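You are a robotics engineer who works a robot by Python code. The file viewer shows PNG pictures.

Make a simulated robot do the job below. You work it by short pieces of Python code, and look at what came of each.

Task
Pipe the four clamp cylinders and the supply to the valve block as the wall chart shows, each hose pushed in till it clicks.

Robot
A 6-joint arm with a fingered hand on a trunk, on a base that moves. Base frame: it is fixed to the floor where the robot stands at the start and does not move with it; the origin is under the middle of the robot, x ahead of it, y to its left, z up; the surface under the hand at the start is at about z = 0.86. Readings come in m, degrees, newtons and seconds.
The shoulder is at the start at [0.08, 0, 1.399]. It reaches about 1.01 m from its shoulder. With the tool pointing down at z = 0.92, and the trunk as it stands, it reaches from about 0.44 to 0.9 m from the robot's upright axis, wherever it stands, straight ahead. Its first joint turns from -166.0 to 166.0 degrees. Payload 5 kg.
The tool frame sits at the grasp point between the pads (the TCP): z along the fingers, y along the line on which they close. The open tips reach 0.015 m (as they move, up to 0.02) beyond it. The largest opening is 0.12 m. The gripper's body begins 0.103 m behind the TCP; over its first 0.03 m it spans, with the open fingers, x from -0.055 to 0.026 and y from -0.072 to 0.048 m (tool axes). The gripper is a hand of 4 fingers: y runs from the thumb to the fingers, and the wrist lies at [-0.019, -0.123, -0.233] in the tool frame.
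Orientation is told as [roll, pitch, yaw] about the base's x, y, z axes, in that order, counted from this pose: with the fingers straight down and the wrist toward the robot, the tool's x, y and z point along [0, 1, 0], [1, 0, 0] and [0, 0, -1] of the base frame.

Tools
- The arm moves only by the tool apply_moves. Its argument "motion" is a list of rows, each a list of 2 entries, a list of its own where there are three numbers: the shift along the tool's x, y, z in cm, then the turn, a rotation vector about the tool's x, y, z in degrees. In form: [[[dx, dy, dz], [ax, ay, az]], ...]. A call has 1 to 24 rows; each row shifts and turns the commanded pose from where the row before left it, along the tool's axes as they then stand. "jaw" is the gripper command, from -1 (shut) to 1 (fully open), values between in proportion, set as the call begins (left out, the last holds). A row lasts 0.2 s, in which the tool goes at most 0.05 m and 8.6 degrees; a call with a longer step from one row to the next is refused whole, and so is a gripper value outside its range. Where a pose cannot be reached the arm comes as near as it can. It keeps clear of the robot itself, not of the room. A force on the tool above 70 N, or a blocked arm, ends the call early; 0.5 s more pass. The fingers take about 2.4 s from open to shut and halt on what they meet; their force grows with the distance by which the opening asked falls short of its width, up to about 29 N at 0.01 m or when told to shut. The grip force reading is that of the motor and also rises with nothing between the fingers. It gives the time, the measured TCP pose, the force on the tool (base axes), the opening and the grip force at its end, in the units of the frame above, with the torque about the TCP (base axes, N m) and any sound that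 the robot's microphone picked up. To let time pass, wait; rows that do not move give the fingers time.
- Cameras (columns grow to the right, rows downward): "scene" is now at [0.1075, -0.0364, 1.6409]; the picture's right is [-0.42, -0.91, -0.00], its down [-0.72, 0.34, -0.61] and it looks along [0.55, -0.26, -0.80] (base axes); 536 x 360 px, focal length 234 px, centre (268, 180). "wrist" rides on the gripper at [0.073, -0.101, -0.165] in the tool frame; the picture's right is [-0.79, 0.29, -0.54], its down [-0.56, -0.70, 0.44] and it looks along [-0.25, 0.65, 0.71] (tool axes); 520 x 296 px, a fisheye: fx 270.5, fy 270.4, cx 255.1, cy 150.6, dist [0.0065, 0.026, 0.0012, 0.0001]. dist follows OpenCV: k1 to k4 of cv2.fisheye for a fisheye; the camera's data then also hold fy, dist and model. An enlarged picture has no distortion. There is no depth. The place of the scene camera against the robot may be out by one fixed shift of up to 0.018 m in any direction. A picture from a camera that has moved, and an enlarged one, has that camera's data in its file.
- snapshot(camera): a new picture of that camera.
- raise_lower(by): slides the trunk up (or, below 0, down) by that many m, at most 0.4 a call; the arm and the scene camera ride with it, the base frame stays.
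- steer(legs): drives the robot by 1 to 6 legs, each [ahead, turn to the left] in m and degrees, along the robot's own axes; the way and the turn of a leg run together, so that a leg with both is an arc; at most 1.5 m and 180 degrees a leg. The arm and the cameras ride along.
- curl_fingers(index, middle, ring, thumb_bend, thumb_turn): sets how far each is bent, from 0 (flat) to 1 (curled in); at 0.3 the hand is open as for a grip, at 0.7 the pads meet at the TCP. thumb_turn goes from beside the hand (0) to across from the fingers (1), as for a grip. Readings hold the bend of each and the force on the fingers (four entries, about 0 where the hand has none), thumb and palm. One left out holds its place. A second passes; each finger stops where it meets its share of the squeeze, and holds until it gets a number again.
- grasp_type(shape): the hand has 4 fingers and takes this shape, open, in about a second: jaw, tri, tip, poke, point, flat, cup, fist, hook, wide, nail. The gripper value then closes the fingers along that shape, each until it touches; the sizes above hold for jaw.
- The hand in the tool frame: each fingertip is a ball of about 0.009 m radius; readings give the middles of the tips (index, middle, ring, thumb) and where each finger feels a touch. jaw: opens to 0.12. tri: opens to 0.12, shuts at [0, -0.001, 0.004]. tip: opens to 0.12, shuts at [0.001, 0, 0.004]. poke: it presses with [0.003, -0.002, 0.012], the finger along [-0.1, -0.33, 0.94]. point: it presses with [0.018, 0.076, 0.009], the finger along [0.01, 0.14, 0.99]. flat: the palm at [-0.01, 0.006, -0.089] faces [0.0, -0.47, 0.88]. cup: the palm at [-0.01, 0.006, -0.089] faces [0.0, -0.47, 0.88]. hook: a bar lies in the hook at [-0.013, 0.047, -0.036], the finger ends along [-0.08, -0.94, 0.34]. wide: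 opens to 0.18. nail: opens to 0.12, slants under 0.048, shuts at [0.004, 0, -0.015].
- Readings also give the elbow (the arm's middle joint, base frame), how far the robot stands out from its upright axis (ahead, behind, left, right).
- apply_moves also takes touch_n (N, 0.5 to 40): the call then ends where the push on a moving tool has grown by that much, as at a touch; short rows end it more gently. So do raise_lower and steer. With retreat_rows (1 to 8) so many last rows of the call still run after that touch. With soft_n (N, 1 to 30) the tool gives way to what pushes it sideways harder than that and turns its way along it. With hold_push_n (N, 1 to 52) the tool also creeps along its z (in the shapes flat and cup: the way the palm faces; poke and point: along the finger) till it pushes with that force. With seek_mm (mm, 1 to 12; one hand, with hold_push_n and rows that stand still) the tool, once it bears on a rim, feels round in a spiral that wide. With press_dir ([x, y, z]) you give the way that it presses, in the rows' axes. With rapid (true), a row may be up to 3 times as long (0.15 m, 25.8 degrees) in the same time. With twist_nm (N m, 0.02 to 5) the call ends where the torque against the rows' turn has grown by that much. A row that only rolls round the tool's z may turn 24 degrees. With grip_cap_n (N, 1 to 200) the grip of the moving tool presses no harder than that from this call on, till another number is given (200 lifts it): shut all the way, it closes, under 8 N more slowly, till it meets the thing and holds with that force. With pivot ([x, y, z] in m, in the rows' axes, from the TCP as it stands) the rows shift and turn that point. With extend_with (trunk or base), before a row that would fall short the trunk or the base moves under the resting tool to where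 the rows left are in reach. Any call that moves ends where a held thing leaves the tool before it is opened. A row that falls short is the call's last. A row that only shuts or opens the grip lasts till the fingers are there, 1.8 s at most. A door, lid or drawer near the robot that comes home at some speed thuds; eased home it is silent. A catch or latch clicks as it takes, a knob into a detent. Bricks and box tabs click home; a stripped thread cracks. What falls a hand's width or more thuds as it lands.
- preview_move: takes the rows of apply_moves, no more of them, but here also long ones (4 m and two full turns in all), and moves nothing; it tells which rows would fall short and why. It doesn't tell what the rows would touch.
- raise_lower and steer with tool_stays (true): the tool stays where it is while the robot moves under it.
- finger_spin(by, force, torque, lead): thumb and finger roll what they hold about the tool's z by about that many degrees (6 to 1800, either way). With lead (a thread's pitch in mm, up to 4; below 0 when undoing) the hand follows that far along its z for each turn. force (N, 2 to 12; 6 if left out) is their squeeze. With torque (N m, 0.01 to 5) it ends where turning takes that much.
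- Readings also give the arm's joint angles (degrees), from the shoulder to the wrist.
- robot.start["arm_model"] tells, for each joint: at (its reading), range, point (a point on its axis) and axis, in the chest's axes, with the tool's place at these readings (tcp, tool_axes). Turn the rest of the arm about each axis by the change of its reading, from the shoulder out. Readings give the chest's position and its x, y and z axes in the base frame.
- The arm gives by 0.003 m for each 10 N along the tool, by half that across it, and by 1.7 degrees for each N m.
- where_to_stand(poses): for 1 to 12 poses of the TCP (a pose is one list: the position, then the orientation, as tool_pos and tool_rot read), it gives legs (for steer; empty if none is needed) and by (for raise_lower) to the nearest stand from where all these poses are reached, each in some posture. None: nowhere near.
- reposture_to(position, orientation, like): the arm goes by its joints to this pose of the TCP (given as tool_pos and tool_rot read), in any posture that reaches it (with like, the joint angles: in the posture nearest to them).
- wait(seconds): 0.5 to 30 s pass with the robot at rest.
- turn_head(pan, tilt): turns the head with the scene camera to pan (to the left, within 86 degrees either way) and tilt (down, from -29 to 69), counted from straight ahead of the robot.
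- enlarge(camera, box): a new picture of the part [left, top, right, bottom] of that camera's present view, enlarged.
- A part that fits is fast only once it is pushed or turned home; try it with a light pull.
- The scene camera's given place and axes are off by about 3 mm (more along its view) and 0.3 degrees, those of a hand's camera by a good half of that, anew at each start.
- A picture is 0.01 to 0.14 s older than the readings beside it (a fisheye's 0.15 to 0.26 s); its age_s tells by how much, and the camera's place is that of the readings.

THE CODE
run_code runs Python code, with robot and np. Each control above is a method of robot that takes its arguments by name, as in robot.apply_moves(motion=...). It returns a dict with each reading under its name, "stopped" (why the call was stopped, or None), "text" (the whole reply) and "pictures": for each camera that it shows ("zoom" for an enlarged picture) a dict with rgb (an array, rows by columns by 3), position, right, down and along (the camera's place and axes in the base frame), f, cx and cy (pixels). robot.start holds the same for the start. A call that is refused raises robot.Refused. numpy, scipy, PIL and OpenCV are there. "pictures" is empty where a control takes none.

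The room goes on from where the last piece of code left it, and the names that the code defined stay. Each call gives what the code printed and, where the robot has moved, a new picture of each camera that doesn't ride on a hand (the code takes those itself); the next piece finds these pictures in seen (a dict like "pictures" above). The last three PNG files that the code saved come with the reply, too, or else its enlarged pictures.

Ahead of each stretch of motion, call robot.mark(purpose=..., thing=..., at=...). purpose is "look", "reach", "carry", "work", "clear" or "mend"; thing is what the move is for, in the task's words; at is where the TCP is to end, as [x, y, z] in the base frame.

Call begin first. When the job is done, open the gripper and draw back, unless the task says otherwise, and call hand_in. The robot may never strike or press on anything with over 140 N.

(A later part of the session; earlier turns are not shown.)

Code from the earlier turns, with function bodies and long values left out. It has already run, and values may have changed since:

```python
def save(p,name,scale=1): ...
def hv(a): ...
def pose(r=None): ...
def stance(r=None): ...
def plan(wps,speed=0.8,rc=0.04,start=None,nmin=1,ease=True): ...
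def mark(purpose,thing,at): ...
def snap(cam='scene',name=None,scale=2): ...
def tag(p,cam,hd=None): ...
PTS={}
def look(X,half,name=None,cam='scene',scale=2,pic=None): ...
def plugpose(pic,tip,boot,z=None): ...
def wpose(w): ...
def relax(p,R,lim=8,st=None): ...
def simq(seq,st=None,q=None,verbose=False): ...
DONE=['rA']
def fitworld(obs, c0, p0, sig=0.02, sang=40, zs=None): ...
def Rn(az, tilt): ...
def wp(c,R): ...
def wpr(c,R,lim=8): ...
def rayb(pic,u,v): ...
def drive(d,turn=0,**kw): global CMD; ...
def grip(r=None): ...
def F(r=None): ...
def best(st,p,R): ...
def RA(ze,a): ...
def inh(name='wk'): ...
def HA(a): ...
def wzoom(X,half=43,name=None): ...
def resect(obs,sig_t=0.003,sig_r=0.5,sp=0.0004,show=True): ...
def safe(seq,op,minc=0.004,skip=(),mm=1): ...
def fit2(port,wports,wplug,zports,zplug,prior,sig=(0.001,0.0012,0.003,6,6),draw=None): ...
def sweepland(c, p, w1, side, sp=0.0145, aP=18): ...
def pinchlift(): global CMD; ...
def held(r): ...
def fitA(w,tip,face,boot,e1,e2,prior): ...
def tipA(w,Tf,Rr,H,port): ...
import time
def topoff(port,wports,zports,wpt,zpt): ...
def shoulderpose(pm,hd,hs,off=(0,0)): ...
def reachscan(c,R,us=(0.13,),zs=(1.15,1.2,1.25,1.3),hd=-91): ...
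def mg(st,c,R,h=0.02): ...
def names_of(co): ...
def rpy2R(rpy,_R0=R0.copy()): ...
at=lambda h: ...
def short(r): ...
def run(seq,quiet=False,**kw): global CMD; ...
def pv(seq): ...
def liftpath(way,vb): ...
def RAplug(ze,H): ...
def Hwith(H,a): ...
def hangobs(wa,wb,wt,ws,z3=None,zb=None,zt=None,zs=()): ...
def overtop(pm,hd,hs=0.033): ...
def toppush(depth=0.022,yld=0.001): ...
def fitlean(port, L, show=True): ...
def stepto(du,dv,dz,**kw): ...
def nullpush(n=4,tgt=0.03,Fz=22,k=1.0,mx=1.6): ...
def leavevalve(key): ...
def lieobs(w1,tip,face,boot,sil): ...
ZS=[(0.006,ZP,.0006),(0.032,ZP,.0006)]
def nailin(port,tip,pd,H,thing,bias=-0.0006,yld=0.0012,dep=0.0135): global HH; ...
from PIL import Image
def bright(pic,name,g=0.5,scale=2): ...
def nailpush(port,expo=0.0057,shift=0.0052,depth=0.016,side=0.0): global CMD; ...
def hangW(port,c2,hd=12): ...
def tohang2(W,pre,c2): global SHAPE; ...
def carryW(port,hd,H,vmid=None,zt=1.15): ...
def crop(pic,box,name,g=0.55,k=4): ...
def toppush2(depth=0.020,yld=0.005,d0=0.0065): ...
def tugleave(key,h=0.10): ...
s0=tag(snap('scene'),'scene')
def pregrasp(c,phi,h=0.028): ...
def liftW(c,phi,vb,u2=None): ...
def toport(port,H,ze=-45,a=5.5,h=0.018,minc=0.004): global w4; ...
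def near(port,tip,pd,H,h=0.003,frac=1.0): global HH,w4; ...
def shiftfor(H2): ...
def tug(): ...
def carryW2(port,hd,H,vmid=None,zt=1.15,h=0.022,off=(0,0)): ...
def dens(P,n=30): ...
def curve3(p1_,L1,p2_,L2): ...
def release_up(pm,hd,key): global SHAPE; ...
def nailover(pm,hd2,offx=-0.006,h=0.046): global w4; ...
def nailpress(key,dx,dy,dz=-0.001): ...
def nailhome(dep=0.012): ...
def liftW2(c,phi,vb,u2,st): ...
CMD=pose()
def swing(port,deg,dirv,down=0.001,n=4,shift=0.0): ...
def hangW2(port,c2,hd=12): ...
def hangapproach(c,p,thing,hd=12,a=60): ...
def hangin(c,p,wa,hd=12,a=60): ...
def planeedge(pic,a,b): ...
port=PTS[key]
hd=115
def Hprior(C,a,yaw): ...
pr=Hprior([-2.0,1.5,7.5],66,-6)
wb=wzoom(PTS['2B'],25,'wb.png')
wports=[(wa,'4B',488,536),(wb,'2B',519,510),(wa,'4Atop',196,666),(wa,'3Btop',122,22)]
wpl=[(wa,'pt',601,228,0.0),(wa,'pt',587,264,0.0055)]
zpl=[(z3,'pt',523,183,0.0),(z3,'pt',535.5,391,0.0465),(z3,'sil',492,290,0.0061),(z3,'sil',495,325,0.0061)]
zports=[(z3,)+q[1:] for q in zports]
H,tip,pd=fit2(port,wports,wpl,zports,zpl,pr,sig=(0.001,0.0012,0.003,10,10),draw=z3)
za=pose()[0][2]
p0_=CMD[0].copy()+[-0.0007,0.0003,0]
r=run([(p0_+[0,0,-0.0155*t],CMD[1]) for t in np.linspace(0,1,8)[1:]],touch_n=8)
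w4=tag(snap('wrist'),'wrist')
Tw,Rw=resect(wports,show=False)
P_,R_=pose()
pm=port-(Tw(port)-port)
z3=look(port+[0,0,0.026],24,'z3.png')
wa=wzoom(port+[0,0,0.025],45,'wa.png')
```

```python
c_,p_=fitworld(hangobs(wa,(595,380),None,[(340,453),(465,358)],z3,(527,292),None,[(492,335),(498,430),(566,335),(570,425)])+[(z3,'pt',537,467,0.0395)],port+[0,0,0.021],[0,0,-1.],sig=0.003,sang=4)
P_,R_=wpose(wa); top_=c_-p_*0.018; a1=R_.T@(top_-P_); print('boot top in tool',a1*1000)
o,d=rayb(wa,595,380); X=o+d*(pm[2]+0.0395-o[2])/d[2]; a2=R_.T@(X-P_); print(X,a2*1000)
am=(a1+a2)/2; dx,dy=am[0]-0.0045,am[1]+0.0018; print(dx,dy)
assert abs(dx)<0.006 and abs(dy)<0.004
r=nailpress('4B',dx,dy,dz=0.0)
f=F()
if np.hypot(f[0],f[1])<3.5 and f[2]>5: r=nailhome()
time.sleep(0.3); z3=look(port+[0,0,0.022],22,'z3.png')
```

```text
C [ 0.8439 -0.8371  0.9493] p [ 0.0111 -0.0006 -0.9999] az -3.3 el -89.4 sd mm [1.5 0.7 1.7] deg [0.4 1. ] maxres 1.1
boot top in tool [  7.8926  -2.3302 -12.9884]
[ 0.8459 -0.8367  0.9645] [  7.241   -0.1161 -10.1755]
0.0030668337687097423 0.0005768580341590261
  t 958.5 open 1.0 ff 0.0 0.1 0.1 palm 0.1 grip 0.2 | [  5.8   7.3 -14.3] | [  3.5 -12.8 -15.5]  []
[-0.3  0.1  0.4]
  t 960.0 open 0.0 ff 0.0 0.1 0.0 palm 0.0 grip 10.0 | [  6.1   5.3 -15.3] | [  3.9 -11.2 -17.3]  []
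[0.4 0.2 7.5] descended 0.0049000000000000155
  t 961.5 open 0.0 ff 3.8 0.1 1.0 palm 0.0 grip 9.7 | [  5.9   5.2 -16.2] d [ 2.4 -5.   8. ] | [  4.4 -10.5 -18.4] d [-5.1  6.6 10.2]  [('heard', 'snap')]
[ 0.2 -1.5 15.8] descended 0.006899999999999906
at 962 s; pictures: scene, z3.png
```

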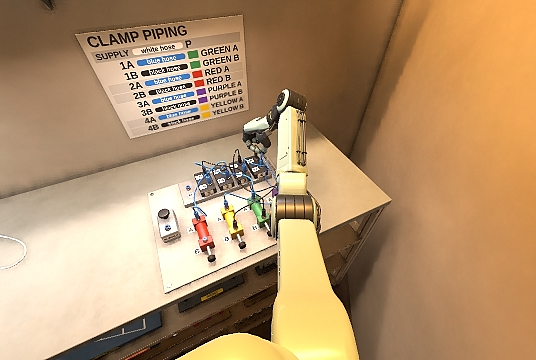

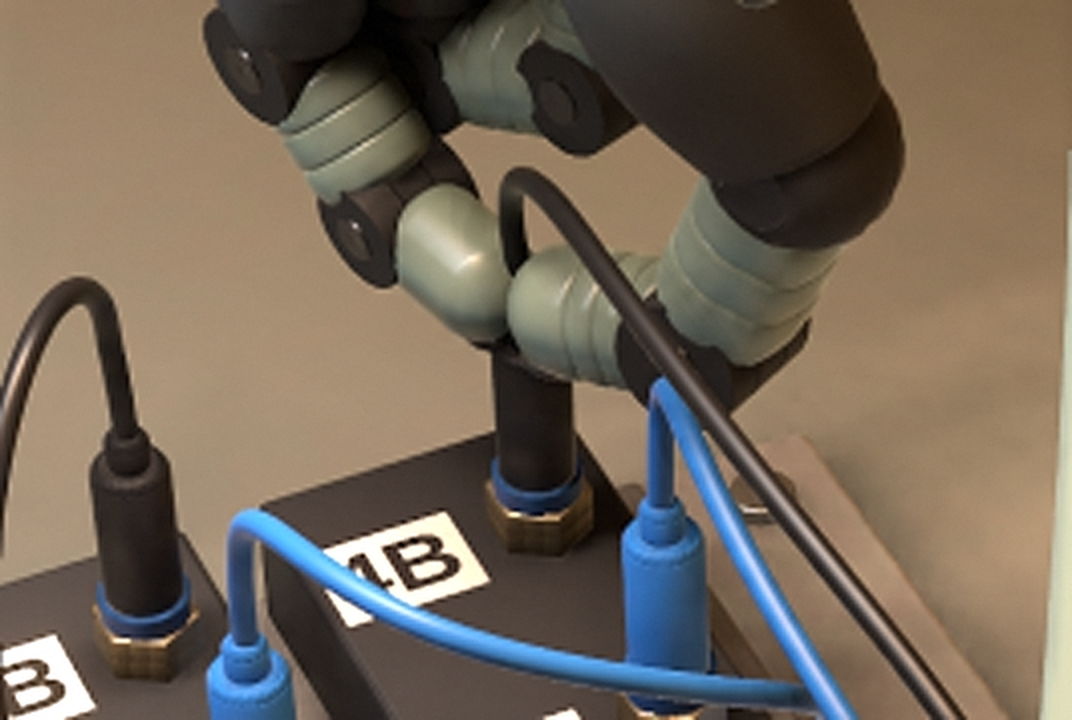

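```python
DONE.append('4B')
p1,Rq=tugleave('4B')
im=Image.fromarray(s0['rgb']).crop((150,180,250,270)).resize((1000,900),Image.BICUBIC); im.save('ca.png')
ca,pha=plugpose(s0,(2*161.5,2*243.5),(2*172.5,2*233.5)); cb,phb=plugpose(s0,(2*179,2*255),(2*187.5,2*242.5))
st=stance()
for c_,ph_ in ((ca,pha),(cb,phb)):
  for dv in (0.0,0.1,0.15,0.2,0.25,0.3,0.35):
    s_=(st[0],c_[1]+dv,st[2],st[3])
    print(dv,round(s_[1],2),best(s_,*wp(c_+[0,0,0.0],Rn(ph_,-18))),best(s_,*wp(c_+[0,0,0.1],Rn(ph_-5,-12))))
```

```text
pull [0.3 0.3 0. ]
  t 963.7 open 24.6 ff 0.0 0.1 0.0 palm 0.0 grip 0.0 | [  3.9  21.7 -14. ] | [  3.4 -21.4 -16.3]  []
plug [0.6976 0.2435 0.8665] phi 119.4 len 0.0441
plug [0.6397 0.204  0.8665] phi 133.2 len 0.0454
0.0 0.24 (17, array([-83.,  23., 100.,  34., -98., -17.])) (6, array([ -86.,   30.,  111.,   27., -109.,   -8.]))
0.1 0.34 (13, array([ -72.,   26.,   96.,   38., -102.,  -26.])) (4, array([ -74.,   31.,  108.,   33., -111.,  -16.]))
0.15 0.39 (12, array([ -67.,   28.,   92.,   40., -103.,  -30.])) (3, array([ -69.,   33.,  105.,   36., -112.,  -20.]))
0.2 0.44 (11, array([ -62.,   31.,   87.,   41., -104.,  -35.])) (3, array([ -64.,   35.,  100.,   38., -112.,  -24.]))
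0.25 0.49 (10, array([ -58.,   34.,   81.,   42., -105.,  -40.])) (3, array([ -59.,   38.,   95.,   39., -112.,  -29.]))
0.3 0.54 (10, array([ -54.,   38.,   73.,   42., -105.,  -45.])) (3, array([ -55.,   41.,   89.,   40., -112.,  -34.]))
0.35 0.59 (11, array([ -51.,   43.,   64.,   42., -104.,  -51.])) (4, array([ -51.,   45.,   81.,   41., -111.,  -39.]))
0.0 0.2 (8, array([ -82.,   21.,  104.,   41., -107.,  -27.])) None
0.1 0.3 (3, array([ -70.,   24.,  100.,   44., -112.,  -35.])) None
0.15 0.35 (2, array([ -65.,   26.,   96.,   45., -113.,  -40.])) None
0.2 0.4 (0, array([ -60.,   29.,   91.,   46., -115.,  -45.])) None
0.25 0.45 None None
0.3 0.5 None None
0.35 0.55 None None
at 964 s; pictures: scene, ca.png
```

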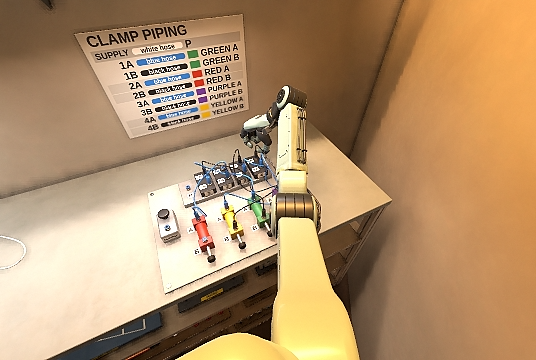

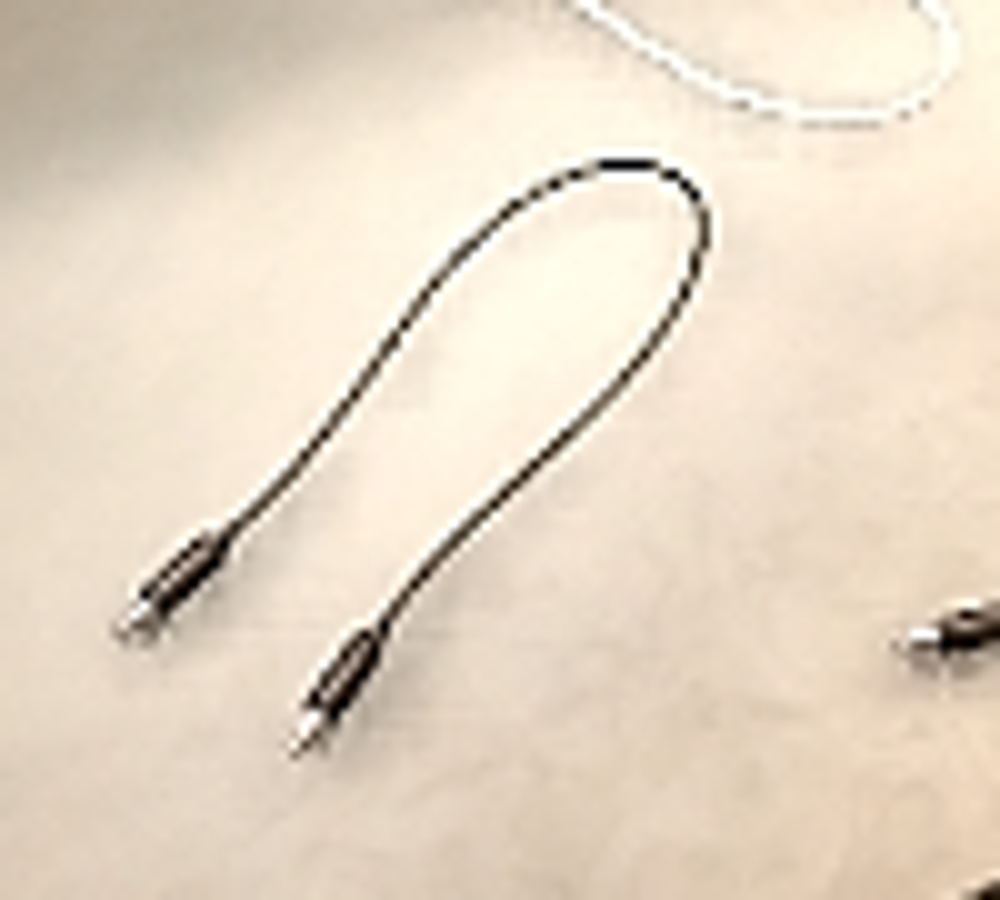

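```python
c,phi=ca,pha; vb=stance()[1]; dv=0.0
W=[(p1+[0,0,0.03]-Rq[:,0]*0.006,Rq),(p1+[0,0,0.11]-Rq[:,0]*0.008,Rq),relax([0.72,vb-dv-0.02,1.09],Rn(112,-10))]
seq=plan(W,speed=0.8,rc=0.03); safe(seq,0.024,minc=0.004); pv(seq)
r=run(seq)
mark('reach','black hose (red B to 2B)',c)
r=drive(-(c[1]+dv-vb))
zk=look(c,30,'zk.png')
```

```text
{'n': 13, 'margin': 7.3, 'err': 0.0, 'step': 10.2, 'elbowz': 0.988, 'wristz': 1.285, 'wall': 0.359, 'q': array([ -82.1,   36.4,  122.5,   30.7, -107. ,   -0.8])}
  min clearance 13 mm ttip-4Bplug at row 0 of 13
every row is in reach
t 966.7 p [ 0.7223 -0.5337  1.0901] F [0.4 0.6 0.1] grip 0.0 q [ -81.8   36.7  122.    30.6 -107.    -1. ] stop: None []
  err mm [ 2.3 -2.2  0.1] deg 0.41
  stance [  0.131   0.255 -89.62    1.269] None t 971.3
at 971 s; pictures: scene, zk.png
```

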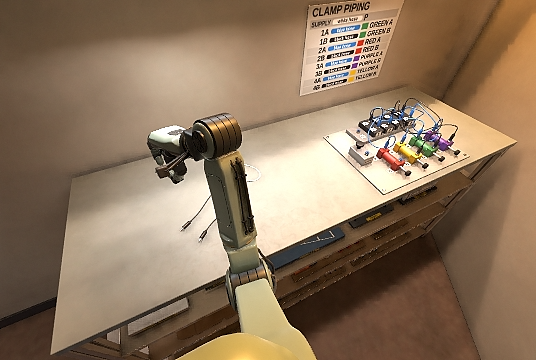

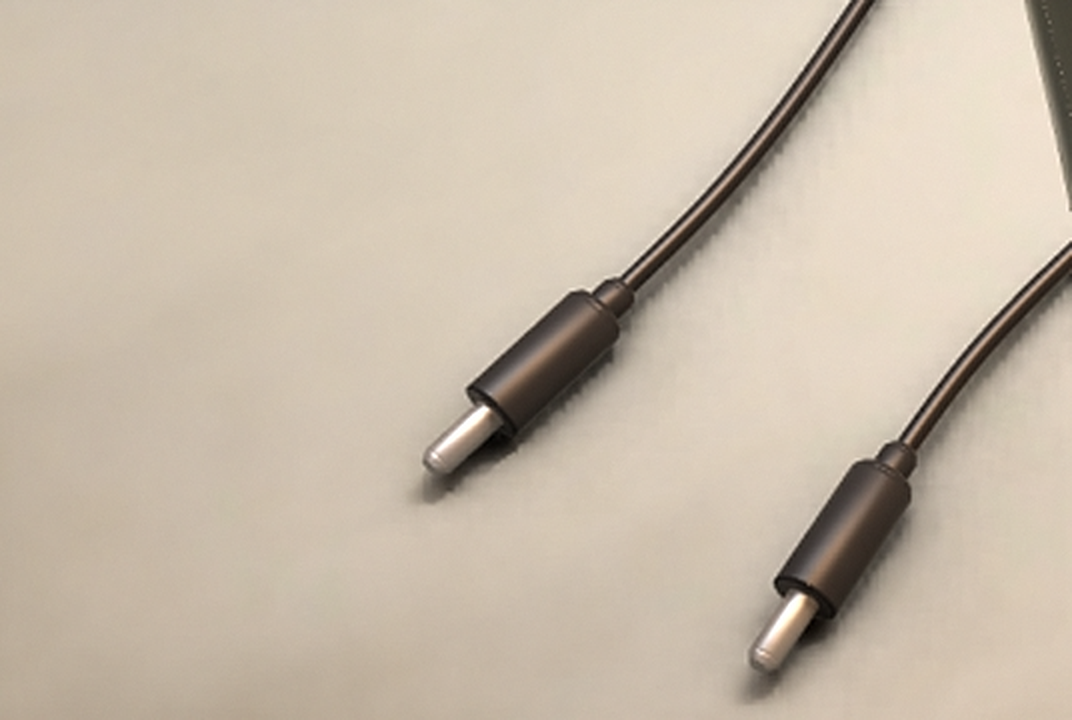

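```python
c,phi=plugpose(zk,(433,465),(622,289)); cb,phb=plugpose(zk,(763,661),(903,451))
print((cb-c)@hv(phi-90),(cb-c)@hv(phi))
w1=pregrasp(c,phi)
```

```text
plug [0.6975 0.2418 0.8665] phi 119.6 len 0.0450
plug [0.6385 0.2021 0.8665] phi 132.0 len 0.0446
-0.07097644353024604 -0.00548559583649887
{'n': 8, 'margin': 8.6, 'err': 0.0, 'step': 4.1, 'elbowz': 0.99, 'wristz': 1.259, 'wall': 0.474, 'q': array([ -81.7,   26.1,  100.8,   35. , -101.2,  -16.4])}
  min clearance 24 mm ttip-table at row 7 of 8
every row is in reach
t 973.4 p [0.7004 0.2429 0.8756] F [-1.1  0.2  0. ] grip 0.0 q [ -81.6   26.1  100.3   34.8 -100.8  -16.8] stop: None []
  err mm [ 1.9 -1.4 -2.6] deg 0.16
at 973 s; pictures: scene, w1.png
```

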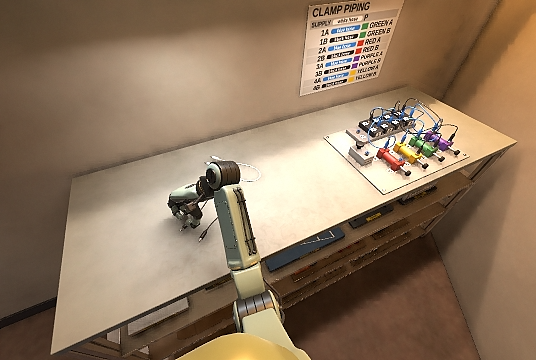

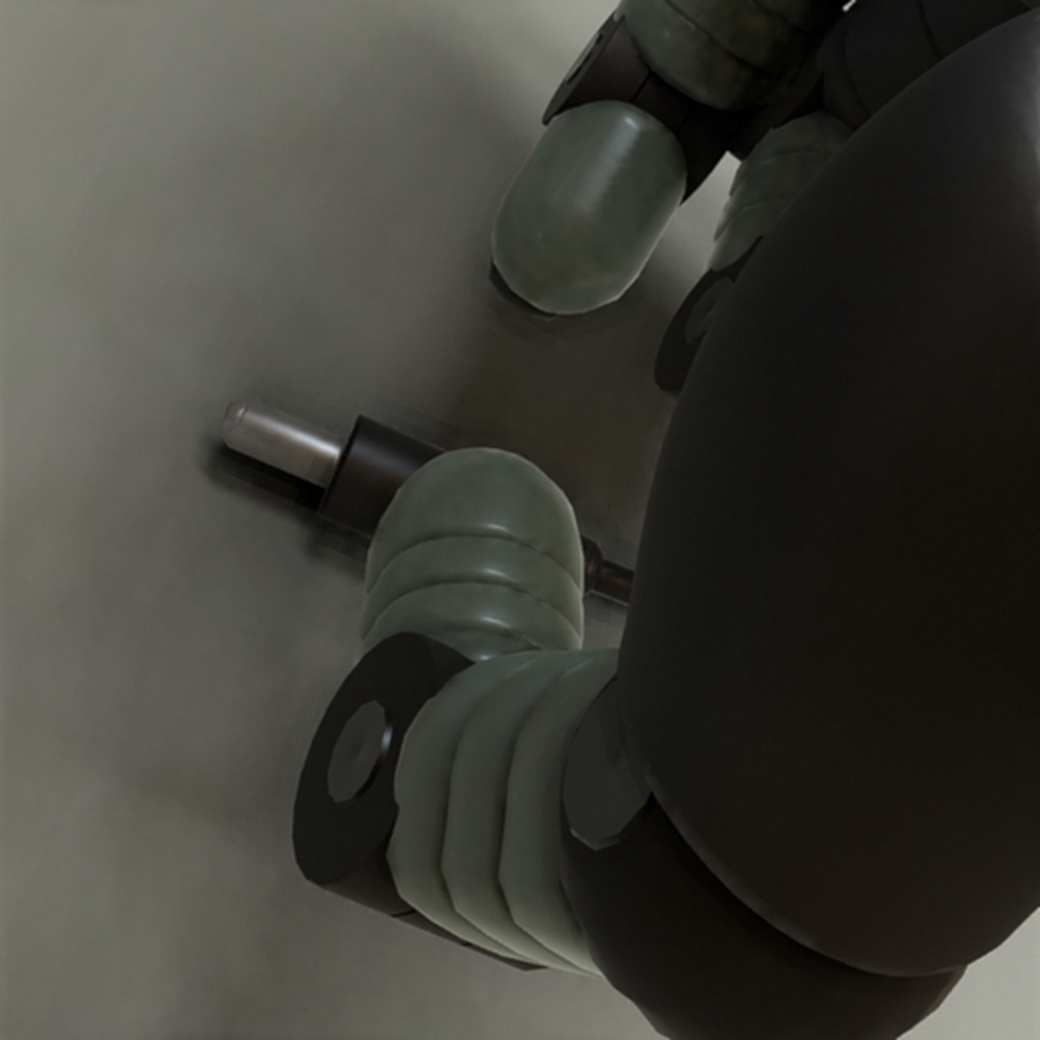

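```python
c,p=fitworld(lieobs(w1,(230,421),(339,464),(594,573),[(366,417),(430,447),(325,514),(365,535)]),c,hv(phi),0.01,10,zs=ZS)
r=sweepland(c+hv(phi-90)*0.003,p,w1,0,sp=0.015)
r=pinchlift(); print(held(r)); time.sleep(0.25); wk=inh(); bright(wk,'wk.png',0.6)
key='rB'; port=PTS[key]; vb=stance()[1]; thing='black hose to red B'
W=[wpr([0.695,0.235,0.96],Rn(114,-9)),wpr([0.685,0.16,1.12],Rn(100,15)),wpr([0.67,0.03,1.28],Rn(90,50)),wpr([0.64,vb-0.34,1.335],RA(-62,14)),wpr([0.55,vb-0.49,1.335],RA(-55,12)),wpr([0.43,vb-0.52,1.31],RA(-48,10)),wpr([0.41,vb-0.455,1.07],RA(-42,10))]
seq=plan(W,speed=0.85,rc=0.05); print(simq(seq))
```

```text
C [0.6978 0.2391 0.8661] p [-0.4887  0.8723 -0.0137] az 119.3 el -0.8 sd mm [0.9 0.8 0.4] deg [1.5 1.3] maxres 3.0
  tips [0.0044, 0.0207, -0.0136] [0.0027, -0.0207, -0.0154] ff [0.0, 0.0, 0.1, 0.0, 0.1, 0.0] touch None open 0.0209 grip 0.0 F [-0.3 -0.1  0.2] z 0.875 0.8762 t 974.3 None []
  tips [0.0031, 0.0201, -0.0154] [0.0027, -0.0207, -0.0154] ff [0.1, 0.2, 0.0, 0.1, 0.7, 0.0] touch [None, None, None, [-0.002, -0.0137, -0.006]] open 0.0224 grip 0.0 F [-0.6  0.6  1.3] z 0.8696 0.8695 t 976.2 stopped in row 5: the force on the tool changed by as much as was asked; the commanded pose now lies on the row's line, as far along as the tool got []
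  tips [0.0041, 0.0097, -0.0151] [0.0031, -0.0146, -0.0177] ff [5.4, 0.0, 0.1, 0.0, 6.5, 0.0] touch [[0.0042, 0.0039, -0.0139], None, None, [0.0016, -0.008, -0.0129]] open 0.0066 grip 6.0 F [ 0.1 -0.7  2.6] z 0.8694 0.8716 t 978.3 None []
  t 979.4 open 4.9 ff 7.5 0.0 7.3 palm 0.1 grip 9.0 | [  6.4  10.2 -15. ] d [-0.9 -7.   1. ] | [  2.3 -15.  -17.7] d [2.3 7.7 3.8]  []
True
{'n': 31, 'margin': 1.6, 'err': 0.0, 'step': 15.0, 'elbowz': 0.992, 'wristz': 1.4, 'wall': 0.479, 'q': array([  -6.8,    9. ,  136.3,   75.8,  -89.9, -117.9])}
at 979 s; pictures: scene, wk.png
```

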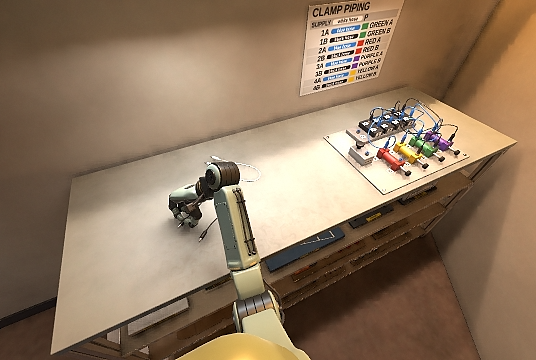

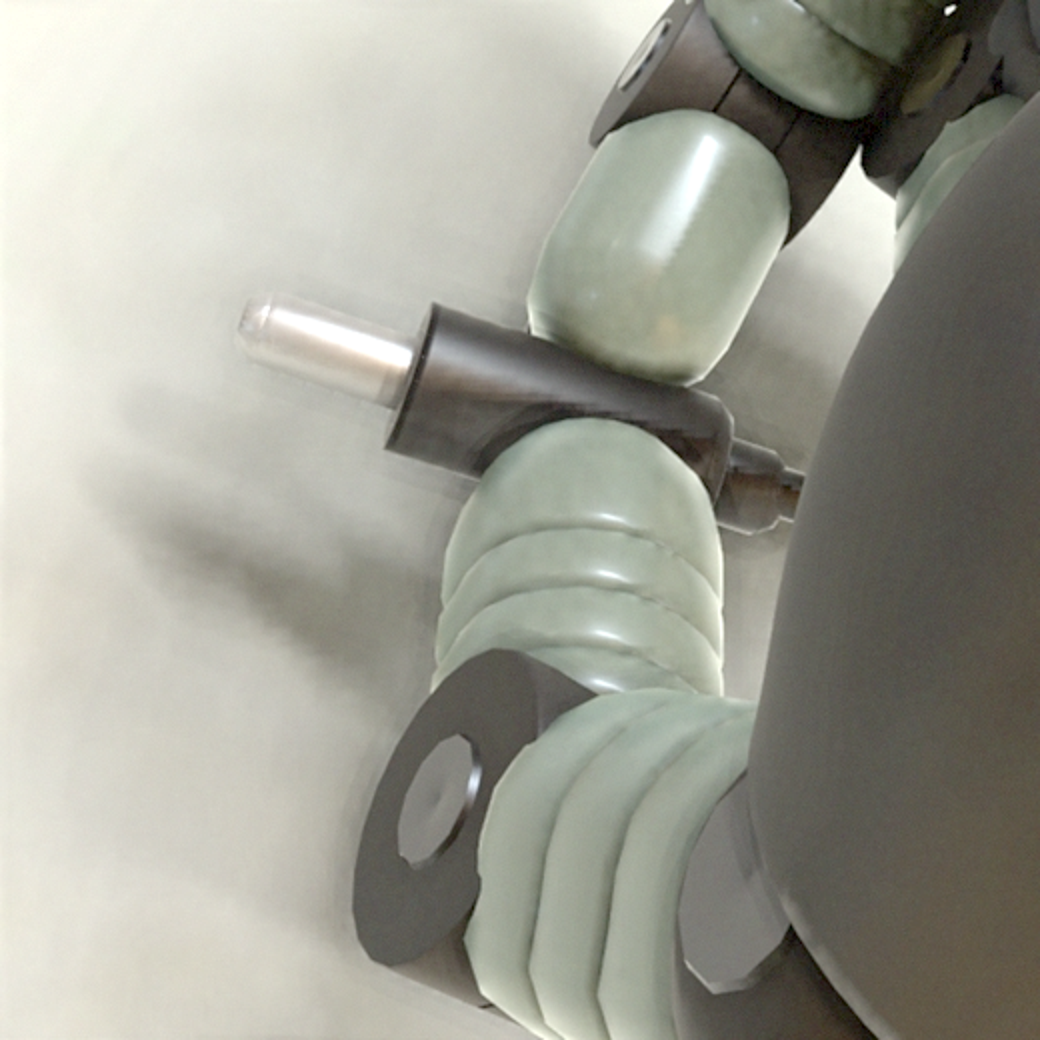

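```python
W[1]=wpr([0.71,0.15,1.12],Rn(100,17),10); W[2]=wpr([0.71,0.01,1.28],Rn(90,50),10); W[3]=wpr([0.67,vb-0.36,1.335],RA(-62,14),10)
seq=plan(W,speed=0.85,rc=0.05); o=simq(seq); print(o)
assert o['margin']>=3
safe(seq[2:],0.008,minc=0.004); pv(seq)
mark('carry',thing,port+[0,0,0.05])
r=run(seq); grip(r)
if held(r):
    r=drive(vb-(port[1]+0.42)); grip(r)
time.sleep(0.2); wk=inh(); bright(wk,'wk.png',0.7)
```

```text
{'n': 31, 'margin': 4.7, 'err': 0.0, 'step': 12.7, 'elbowz': 0.995, 'wristz': 1.407, 'wall': 0.479, 'q': array([  -6.8,    9. ,  136.3,   75.8,  -89.9, -117.9])}
{'n': 29, 'margin': 4.7, 'err': 0.0, 'step': 15.2, 'elbowz': 1.001, 'wristz': 1.407, 'wall': 0.518, 'q': array([  -6.8,    9. ,  136.3,   75.8,  -89.9, -117.9])}
  min clearance 103 mm ttip-table at row 0 of 29
every row is in reach
t 986.8 p [ 0.4191 -0.2066  1.0663] F [-0.1 -0.1  0.5] grip 9.3 q [  -6.3    7.8  136.7   76.1  -89.9 -118.7] stop: None []
  err mm [-4.4  2.6 -4.4] deg 0.13
  t 986.8 open 4.4 ff 7.1 0.0 6.7 palm 0.1 grip 9.3 | [  6.4  10.2 -15. ] d [-1.3 -6.6  3.2] | [  3.8 -14.8 -16.9] d [-0.5  8.1  3.5]  []
  stance [  0.132  -0.157 -90.193   1.27 ] None t 989.4
  t 989.4 open 4.4 ff 7.1 0.0 6.8 palm 0.1 grip 8.8 | [  6.4  10.2 -15. ] d [-1.4 -5.9  2.9] | [  3.8 -14.8 -16.9] d [0.7 8.  3.4]  []
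at 990 s; pictures: scene, wk.png
```

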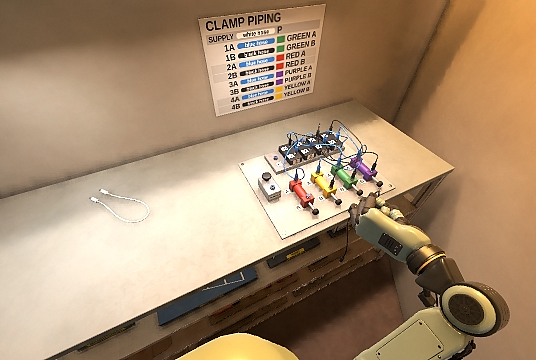

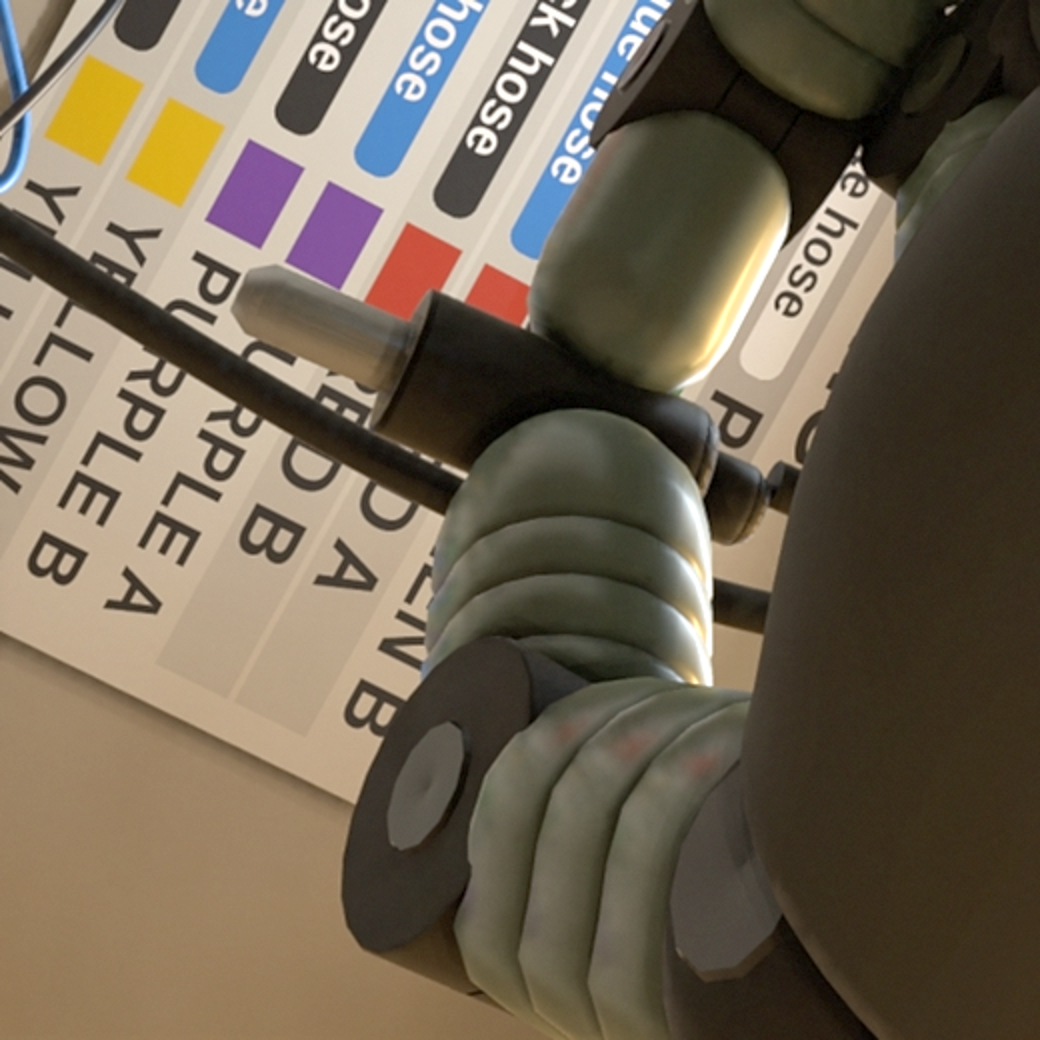

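```python
H=fitA(wk,(243,299),(402,360),(755,503),((440,294),(520,328)),((385,437),(460,472)),HA(7))
r=toport(port,H,h=0.012,a=6.5); save(w4,'w4.png',2); wa=wzoom(port+[0,0,0.024],54,'wa.png'); bright(wa,'wa.png',0.7)
wc=wzoom(PTS['yB'],25,'wc.png'); bright(wc,'wc.png',0.6,1)
```

```text
C [ 0.0065 -0.0023 -0.0115] a 171.8 yaw -7.2 res [-0.1  0.2  0.4 -0.2 -1.8 -0.1 -1.2  0.7 -0.3  1.1 -0.8 -0.3  0.1 -0.2  0.5  0.2  0.1  0.2  1.1  0.3]
   dist by size 0.1883 model 0.1939
{'n': 9, 'margin': 10.1, 'err': 0.0, 'step': 6.8, 'elbowz': 9.0, 'wristz': 1.119, 'wall': 0.435, 'q': array([ -39.7,   -1.5,  120.8,   61.4,  -50.9, -130.3])}
  min clearance 33 mm ttip-rBfit at row 8 of 9
every row is in reach
t 992.6 p [ 0.6046 -0.5691  0.9655] F [-1.2  0.  -0.9] grip 9.2 q [ -40.1   -1.7  121.2   61.   -50.6 -130.1] stop: None []
  err mm [1.6 4.8 0.6] deg 0.27
  t 992.6 open 4.2 ff 6.9 0.0 7.0 palm 0.1 grip 9.2 | [  5.3  10.8 -14.3] d [ 0.  -6.6  2. ] | [  3.8 -14.8 -16.9] d [-0.3  8.1  5.2]  []
at 994 s; pictures: scene, w4.png, wa.png, wc.png
```

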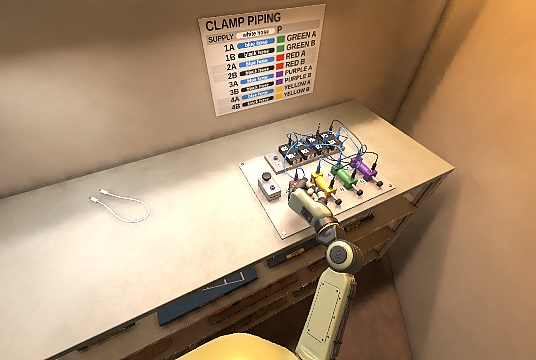

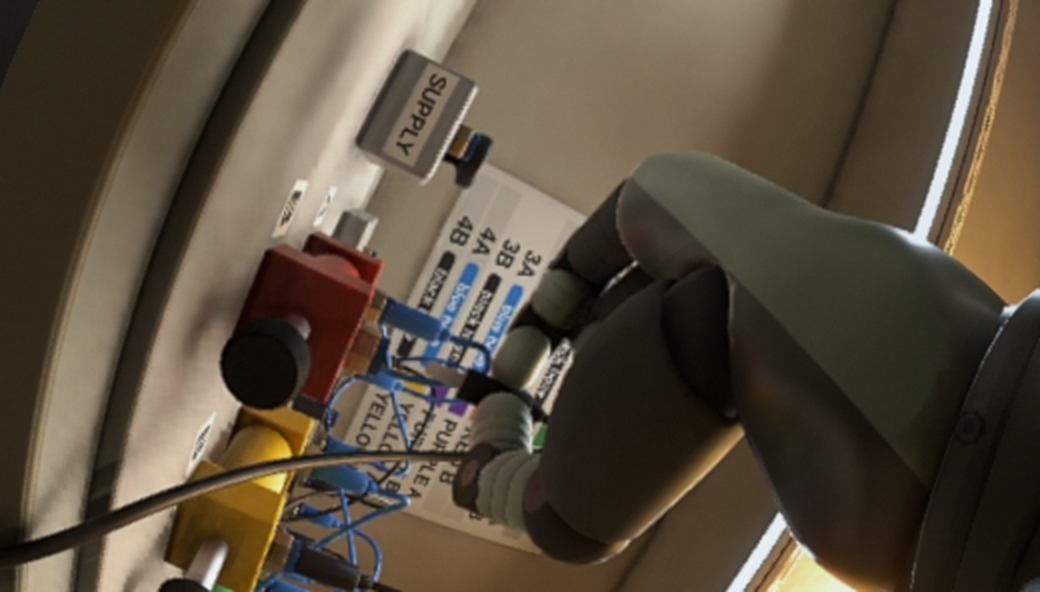

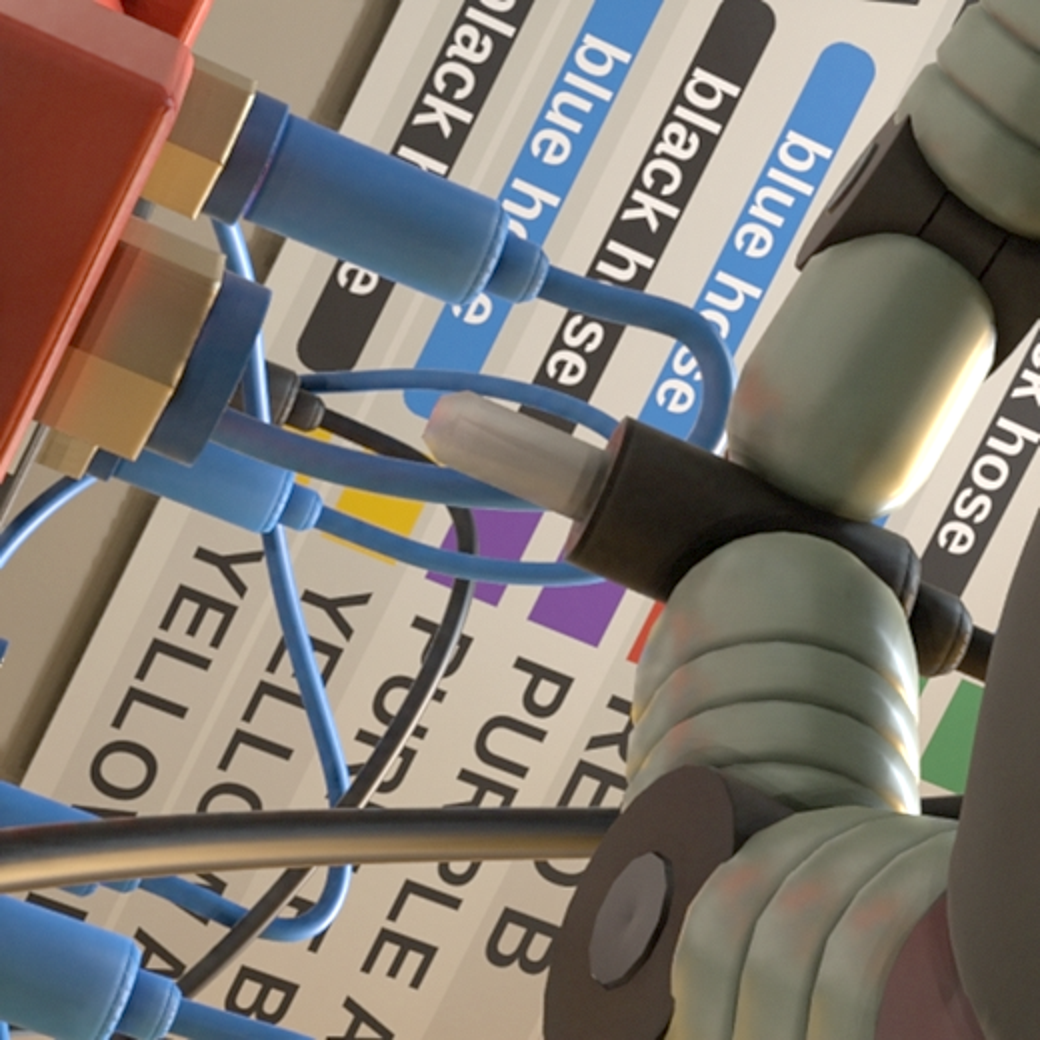

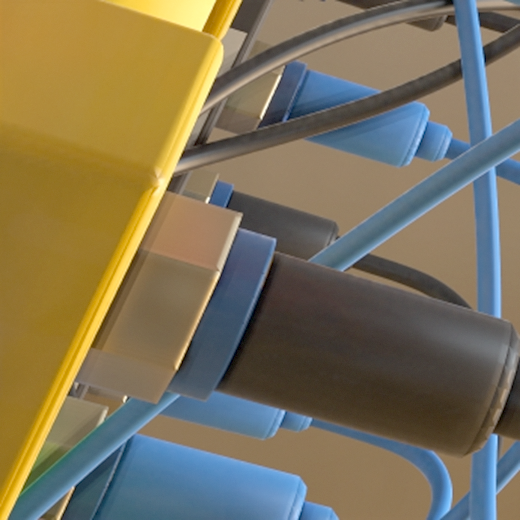

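```python
wb=wzoom(PTS['S'],25,'wb.png'); bright(wb,'wb.png',0.6,1)
```

```text
at 995 s; pictures: wb.png
```

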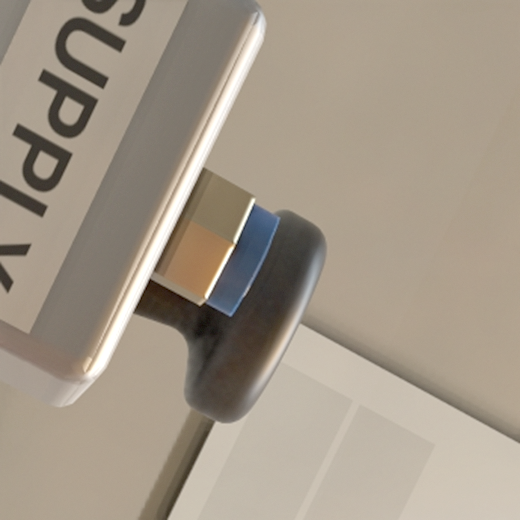

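```python
Tf,Rr=resect([(wa,'rB',230.5,378.5),(wa,'rA',261,165.5),(wb,'S',512,535),(wc,'yB',484,639)])
H=fitA(wa,(435,420),(596,489),(960,642),((635,421),(718,455)),((578,564),(655,601)),HA(7))
tip,pd=tipA(wa,Tf,Rr,H,port)
r=near(port,tip,pd,H,frac=0.9); wa=wzoom(port+[0,0,0.02],50,'wa.png'); bright(wa,'wa.png',0.7)
wb=wzoom(PTS['S'],25,'wb.png'); bright(wb,'wb.png',0.6,1); wc=wzoom(PTS['yB'],25,'wc.png'); bright(wc,'wc.png',0.6,1)
```

```text
cam shift mm [0.2 0.8 1.5] sd [0.7 1.2 1.2] rot deg [-0.23  0.08 -0.06] res [0.1 0.1 0.  0.1]
C [ 0.0057 -0.0024 -0.0106] a 169.1 yaw -4.3 res [-0.6  0.1  0.1 -0.6 -1.1 -0.2 -1.   0.6  0.4  1.  -0.5 -0.2  0.1 -0.1  0.1 -0.   0.  -0.3  0.1  0.3]
   dist by size 0.1951 model 0.1954
tip-port [ 2.9  2.4 15.5] dir [ 0.087 -0.024 -0.996]
{'n': 5, 'margin': 26.1, 'err': 0.0, 'step': 1.4, 'elbowz': 9.0, 'wristz': 1.003, 'wall': 0.573, 'q': array([ -39.5,   -0.1,  120.7,   56.4,  -54.8, -125.8])}
  min clearance 23 mm ttip-rBfit at row 4 of 5
t 996.6 p [ 0.6043 -0.5729  0.9525] F [-0.1 -0.3  0.4] grip 8.4 q [ -39.9   -0.3  121.1   56.2  -54.5 -125.6] stop: None []
  err mm [1.7 4.1 0.9] deg 0.18
  t 996.6 open 3.7 ff 7.2 0.1 7.5 palm 0.0 grip 8.4 | [  5.4  10.  -14.3] d [-1.8 -6.   3.2] | [  3.8 -14.8 -16.9] d [-1.1  8.1  5.3]  []
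at 997 s; pictures: scene, wa.png, wb.png, wc.png
```

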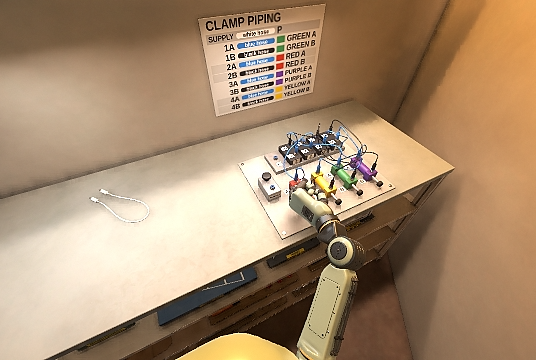

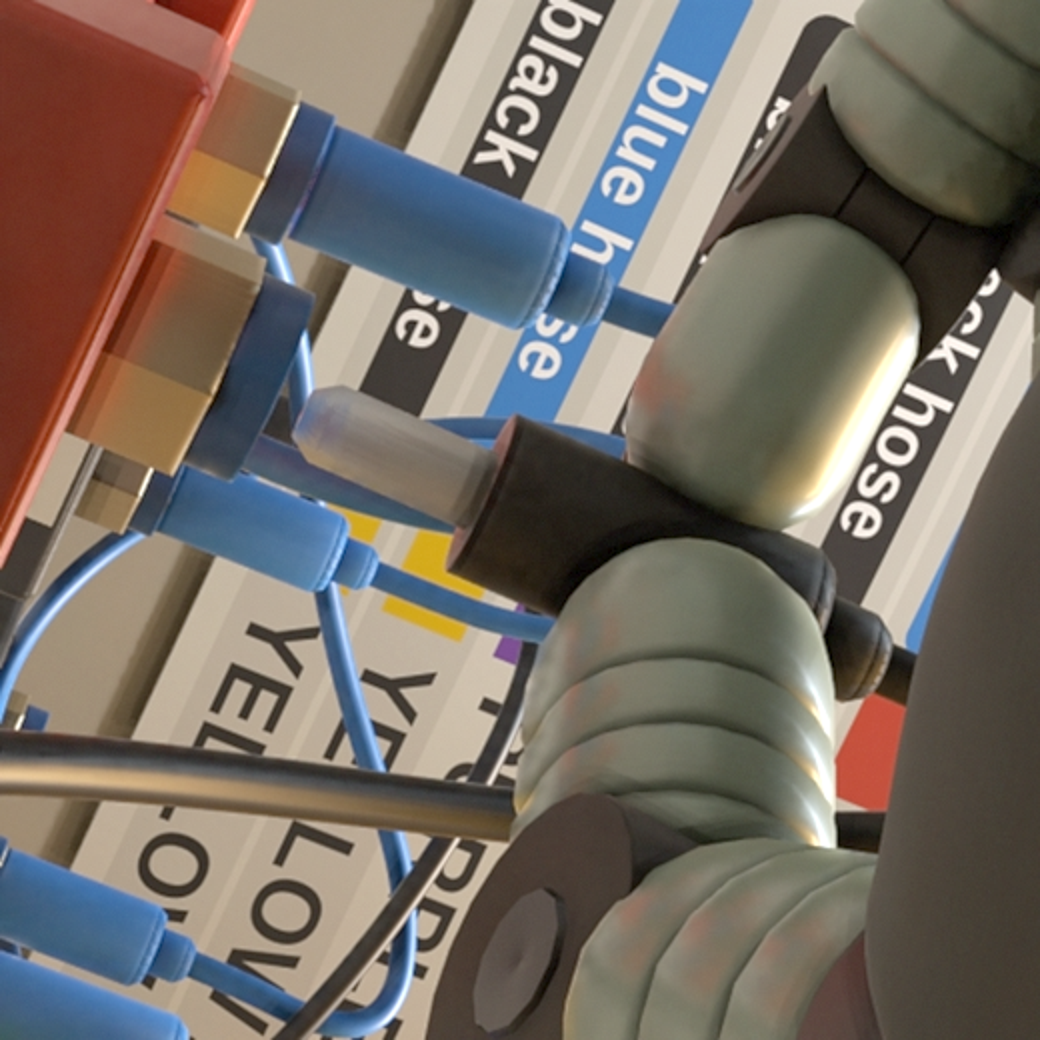

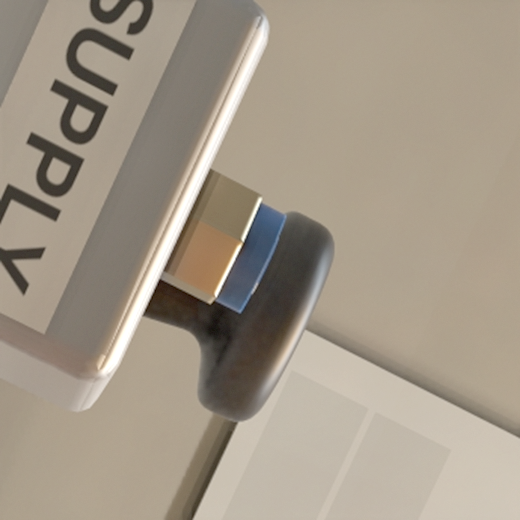

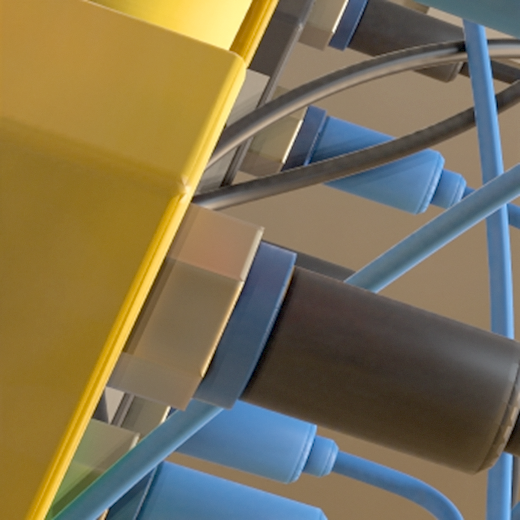

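```python
Tf,Rr=resect([(wa,'rB',273,389),(wa,'rA',306,181.5),(wb,'S',527,528),(wc,'yB',527,663)])
H=fitA(wa,(305,412),(484,492),(881,663),((528,418),(615,457)),((460,575),(548,615)),HA(7))
tip,pd=tipA(wa,Tf,Rr,H,port)
if np.linalg.norm((tip-port)[:2])<0.0025:
    r=nailin(port,tip,pd,H,thing,yld=0.0); w4=tag(snap('wrist'),'wrist'); wa=wzoom(port+[0,0,0.015],45,'wa.png'); bright(wa,'wa.png',0.6)
```

```text
cam shift mm [0.8 0.1 0.4] sd [0.7 1.2 1.2] rot deg [-0.14  0.11 -0.09] res [0.1 0.2 0.1 0.1]
C [ 0.0058 -0.0026 -0.0108] a 168.5 yaw -3.4 res [-0.4 -0.1  0.2 -0.7 -0.9 -0.6 -0.5  0.2 -0.   0.6 -0.4 -0.4 -0.  -0.2 -0.1 -0.3 -0.1  0.3  0.4  0.1]
   dist by size 0.1932 model 0.1952
tip-port [ 1.3 -1.2  2.7] dir [ 0.03   0.003 -1.   ]
t 998.9 p [ 0.6012 -0.5724  0.9415] F [1.1 0.1 4.8] grip 9.0 q [ -39.7   -1.5  120.1   57.6  -53.3 -127.9] stop: None []
  err mm [0.4 3.4 3.6] deg 0.32
  t 998.9 open 3.5 ff 9.1 0.0 7.8 palm 0.0 grip 9.0 | [  5.4  10.  -14.3] d [-3.  -5.6  5.6] | [  3.2 -14.1 -17.6] d [0.5 6.8 7.5]  []
[1.1 0.1 4.8] tip depth 0.00830453737025516
at 999 s; pictures: scene, wa.png
```

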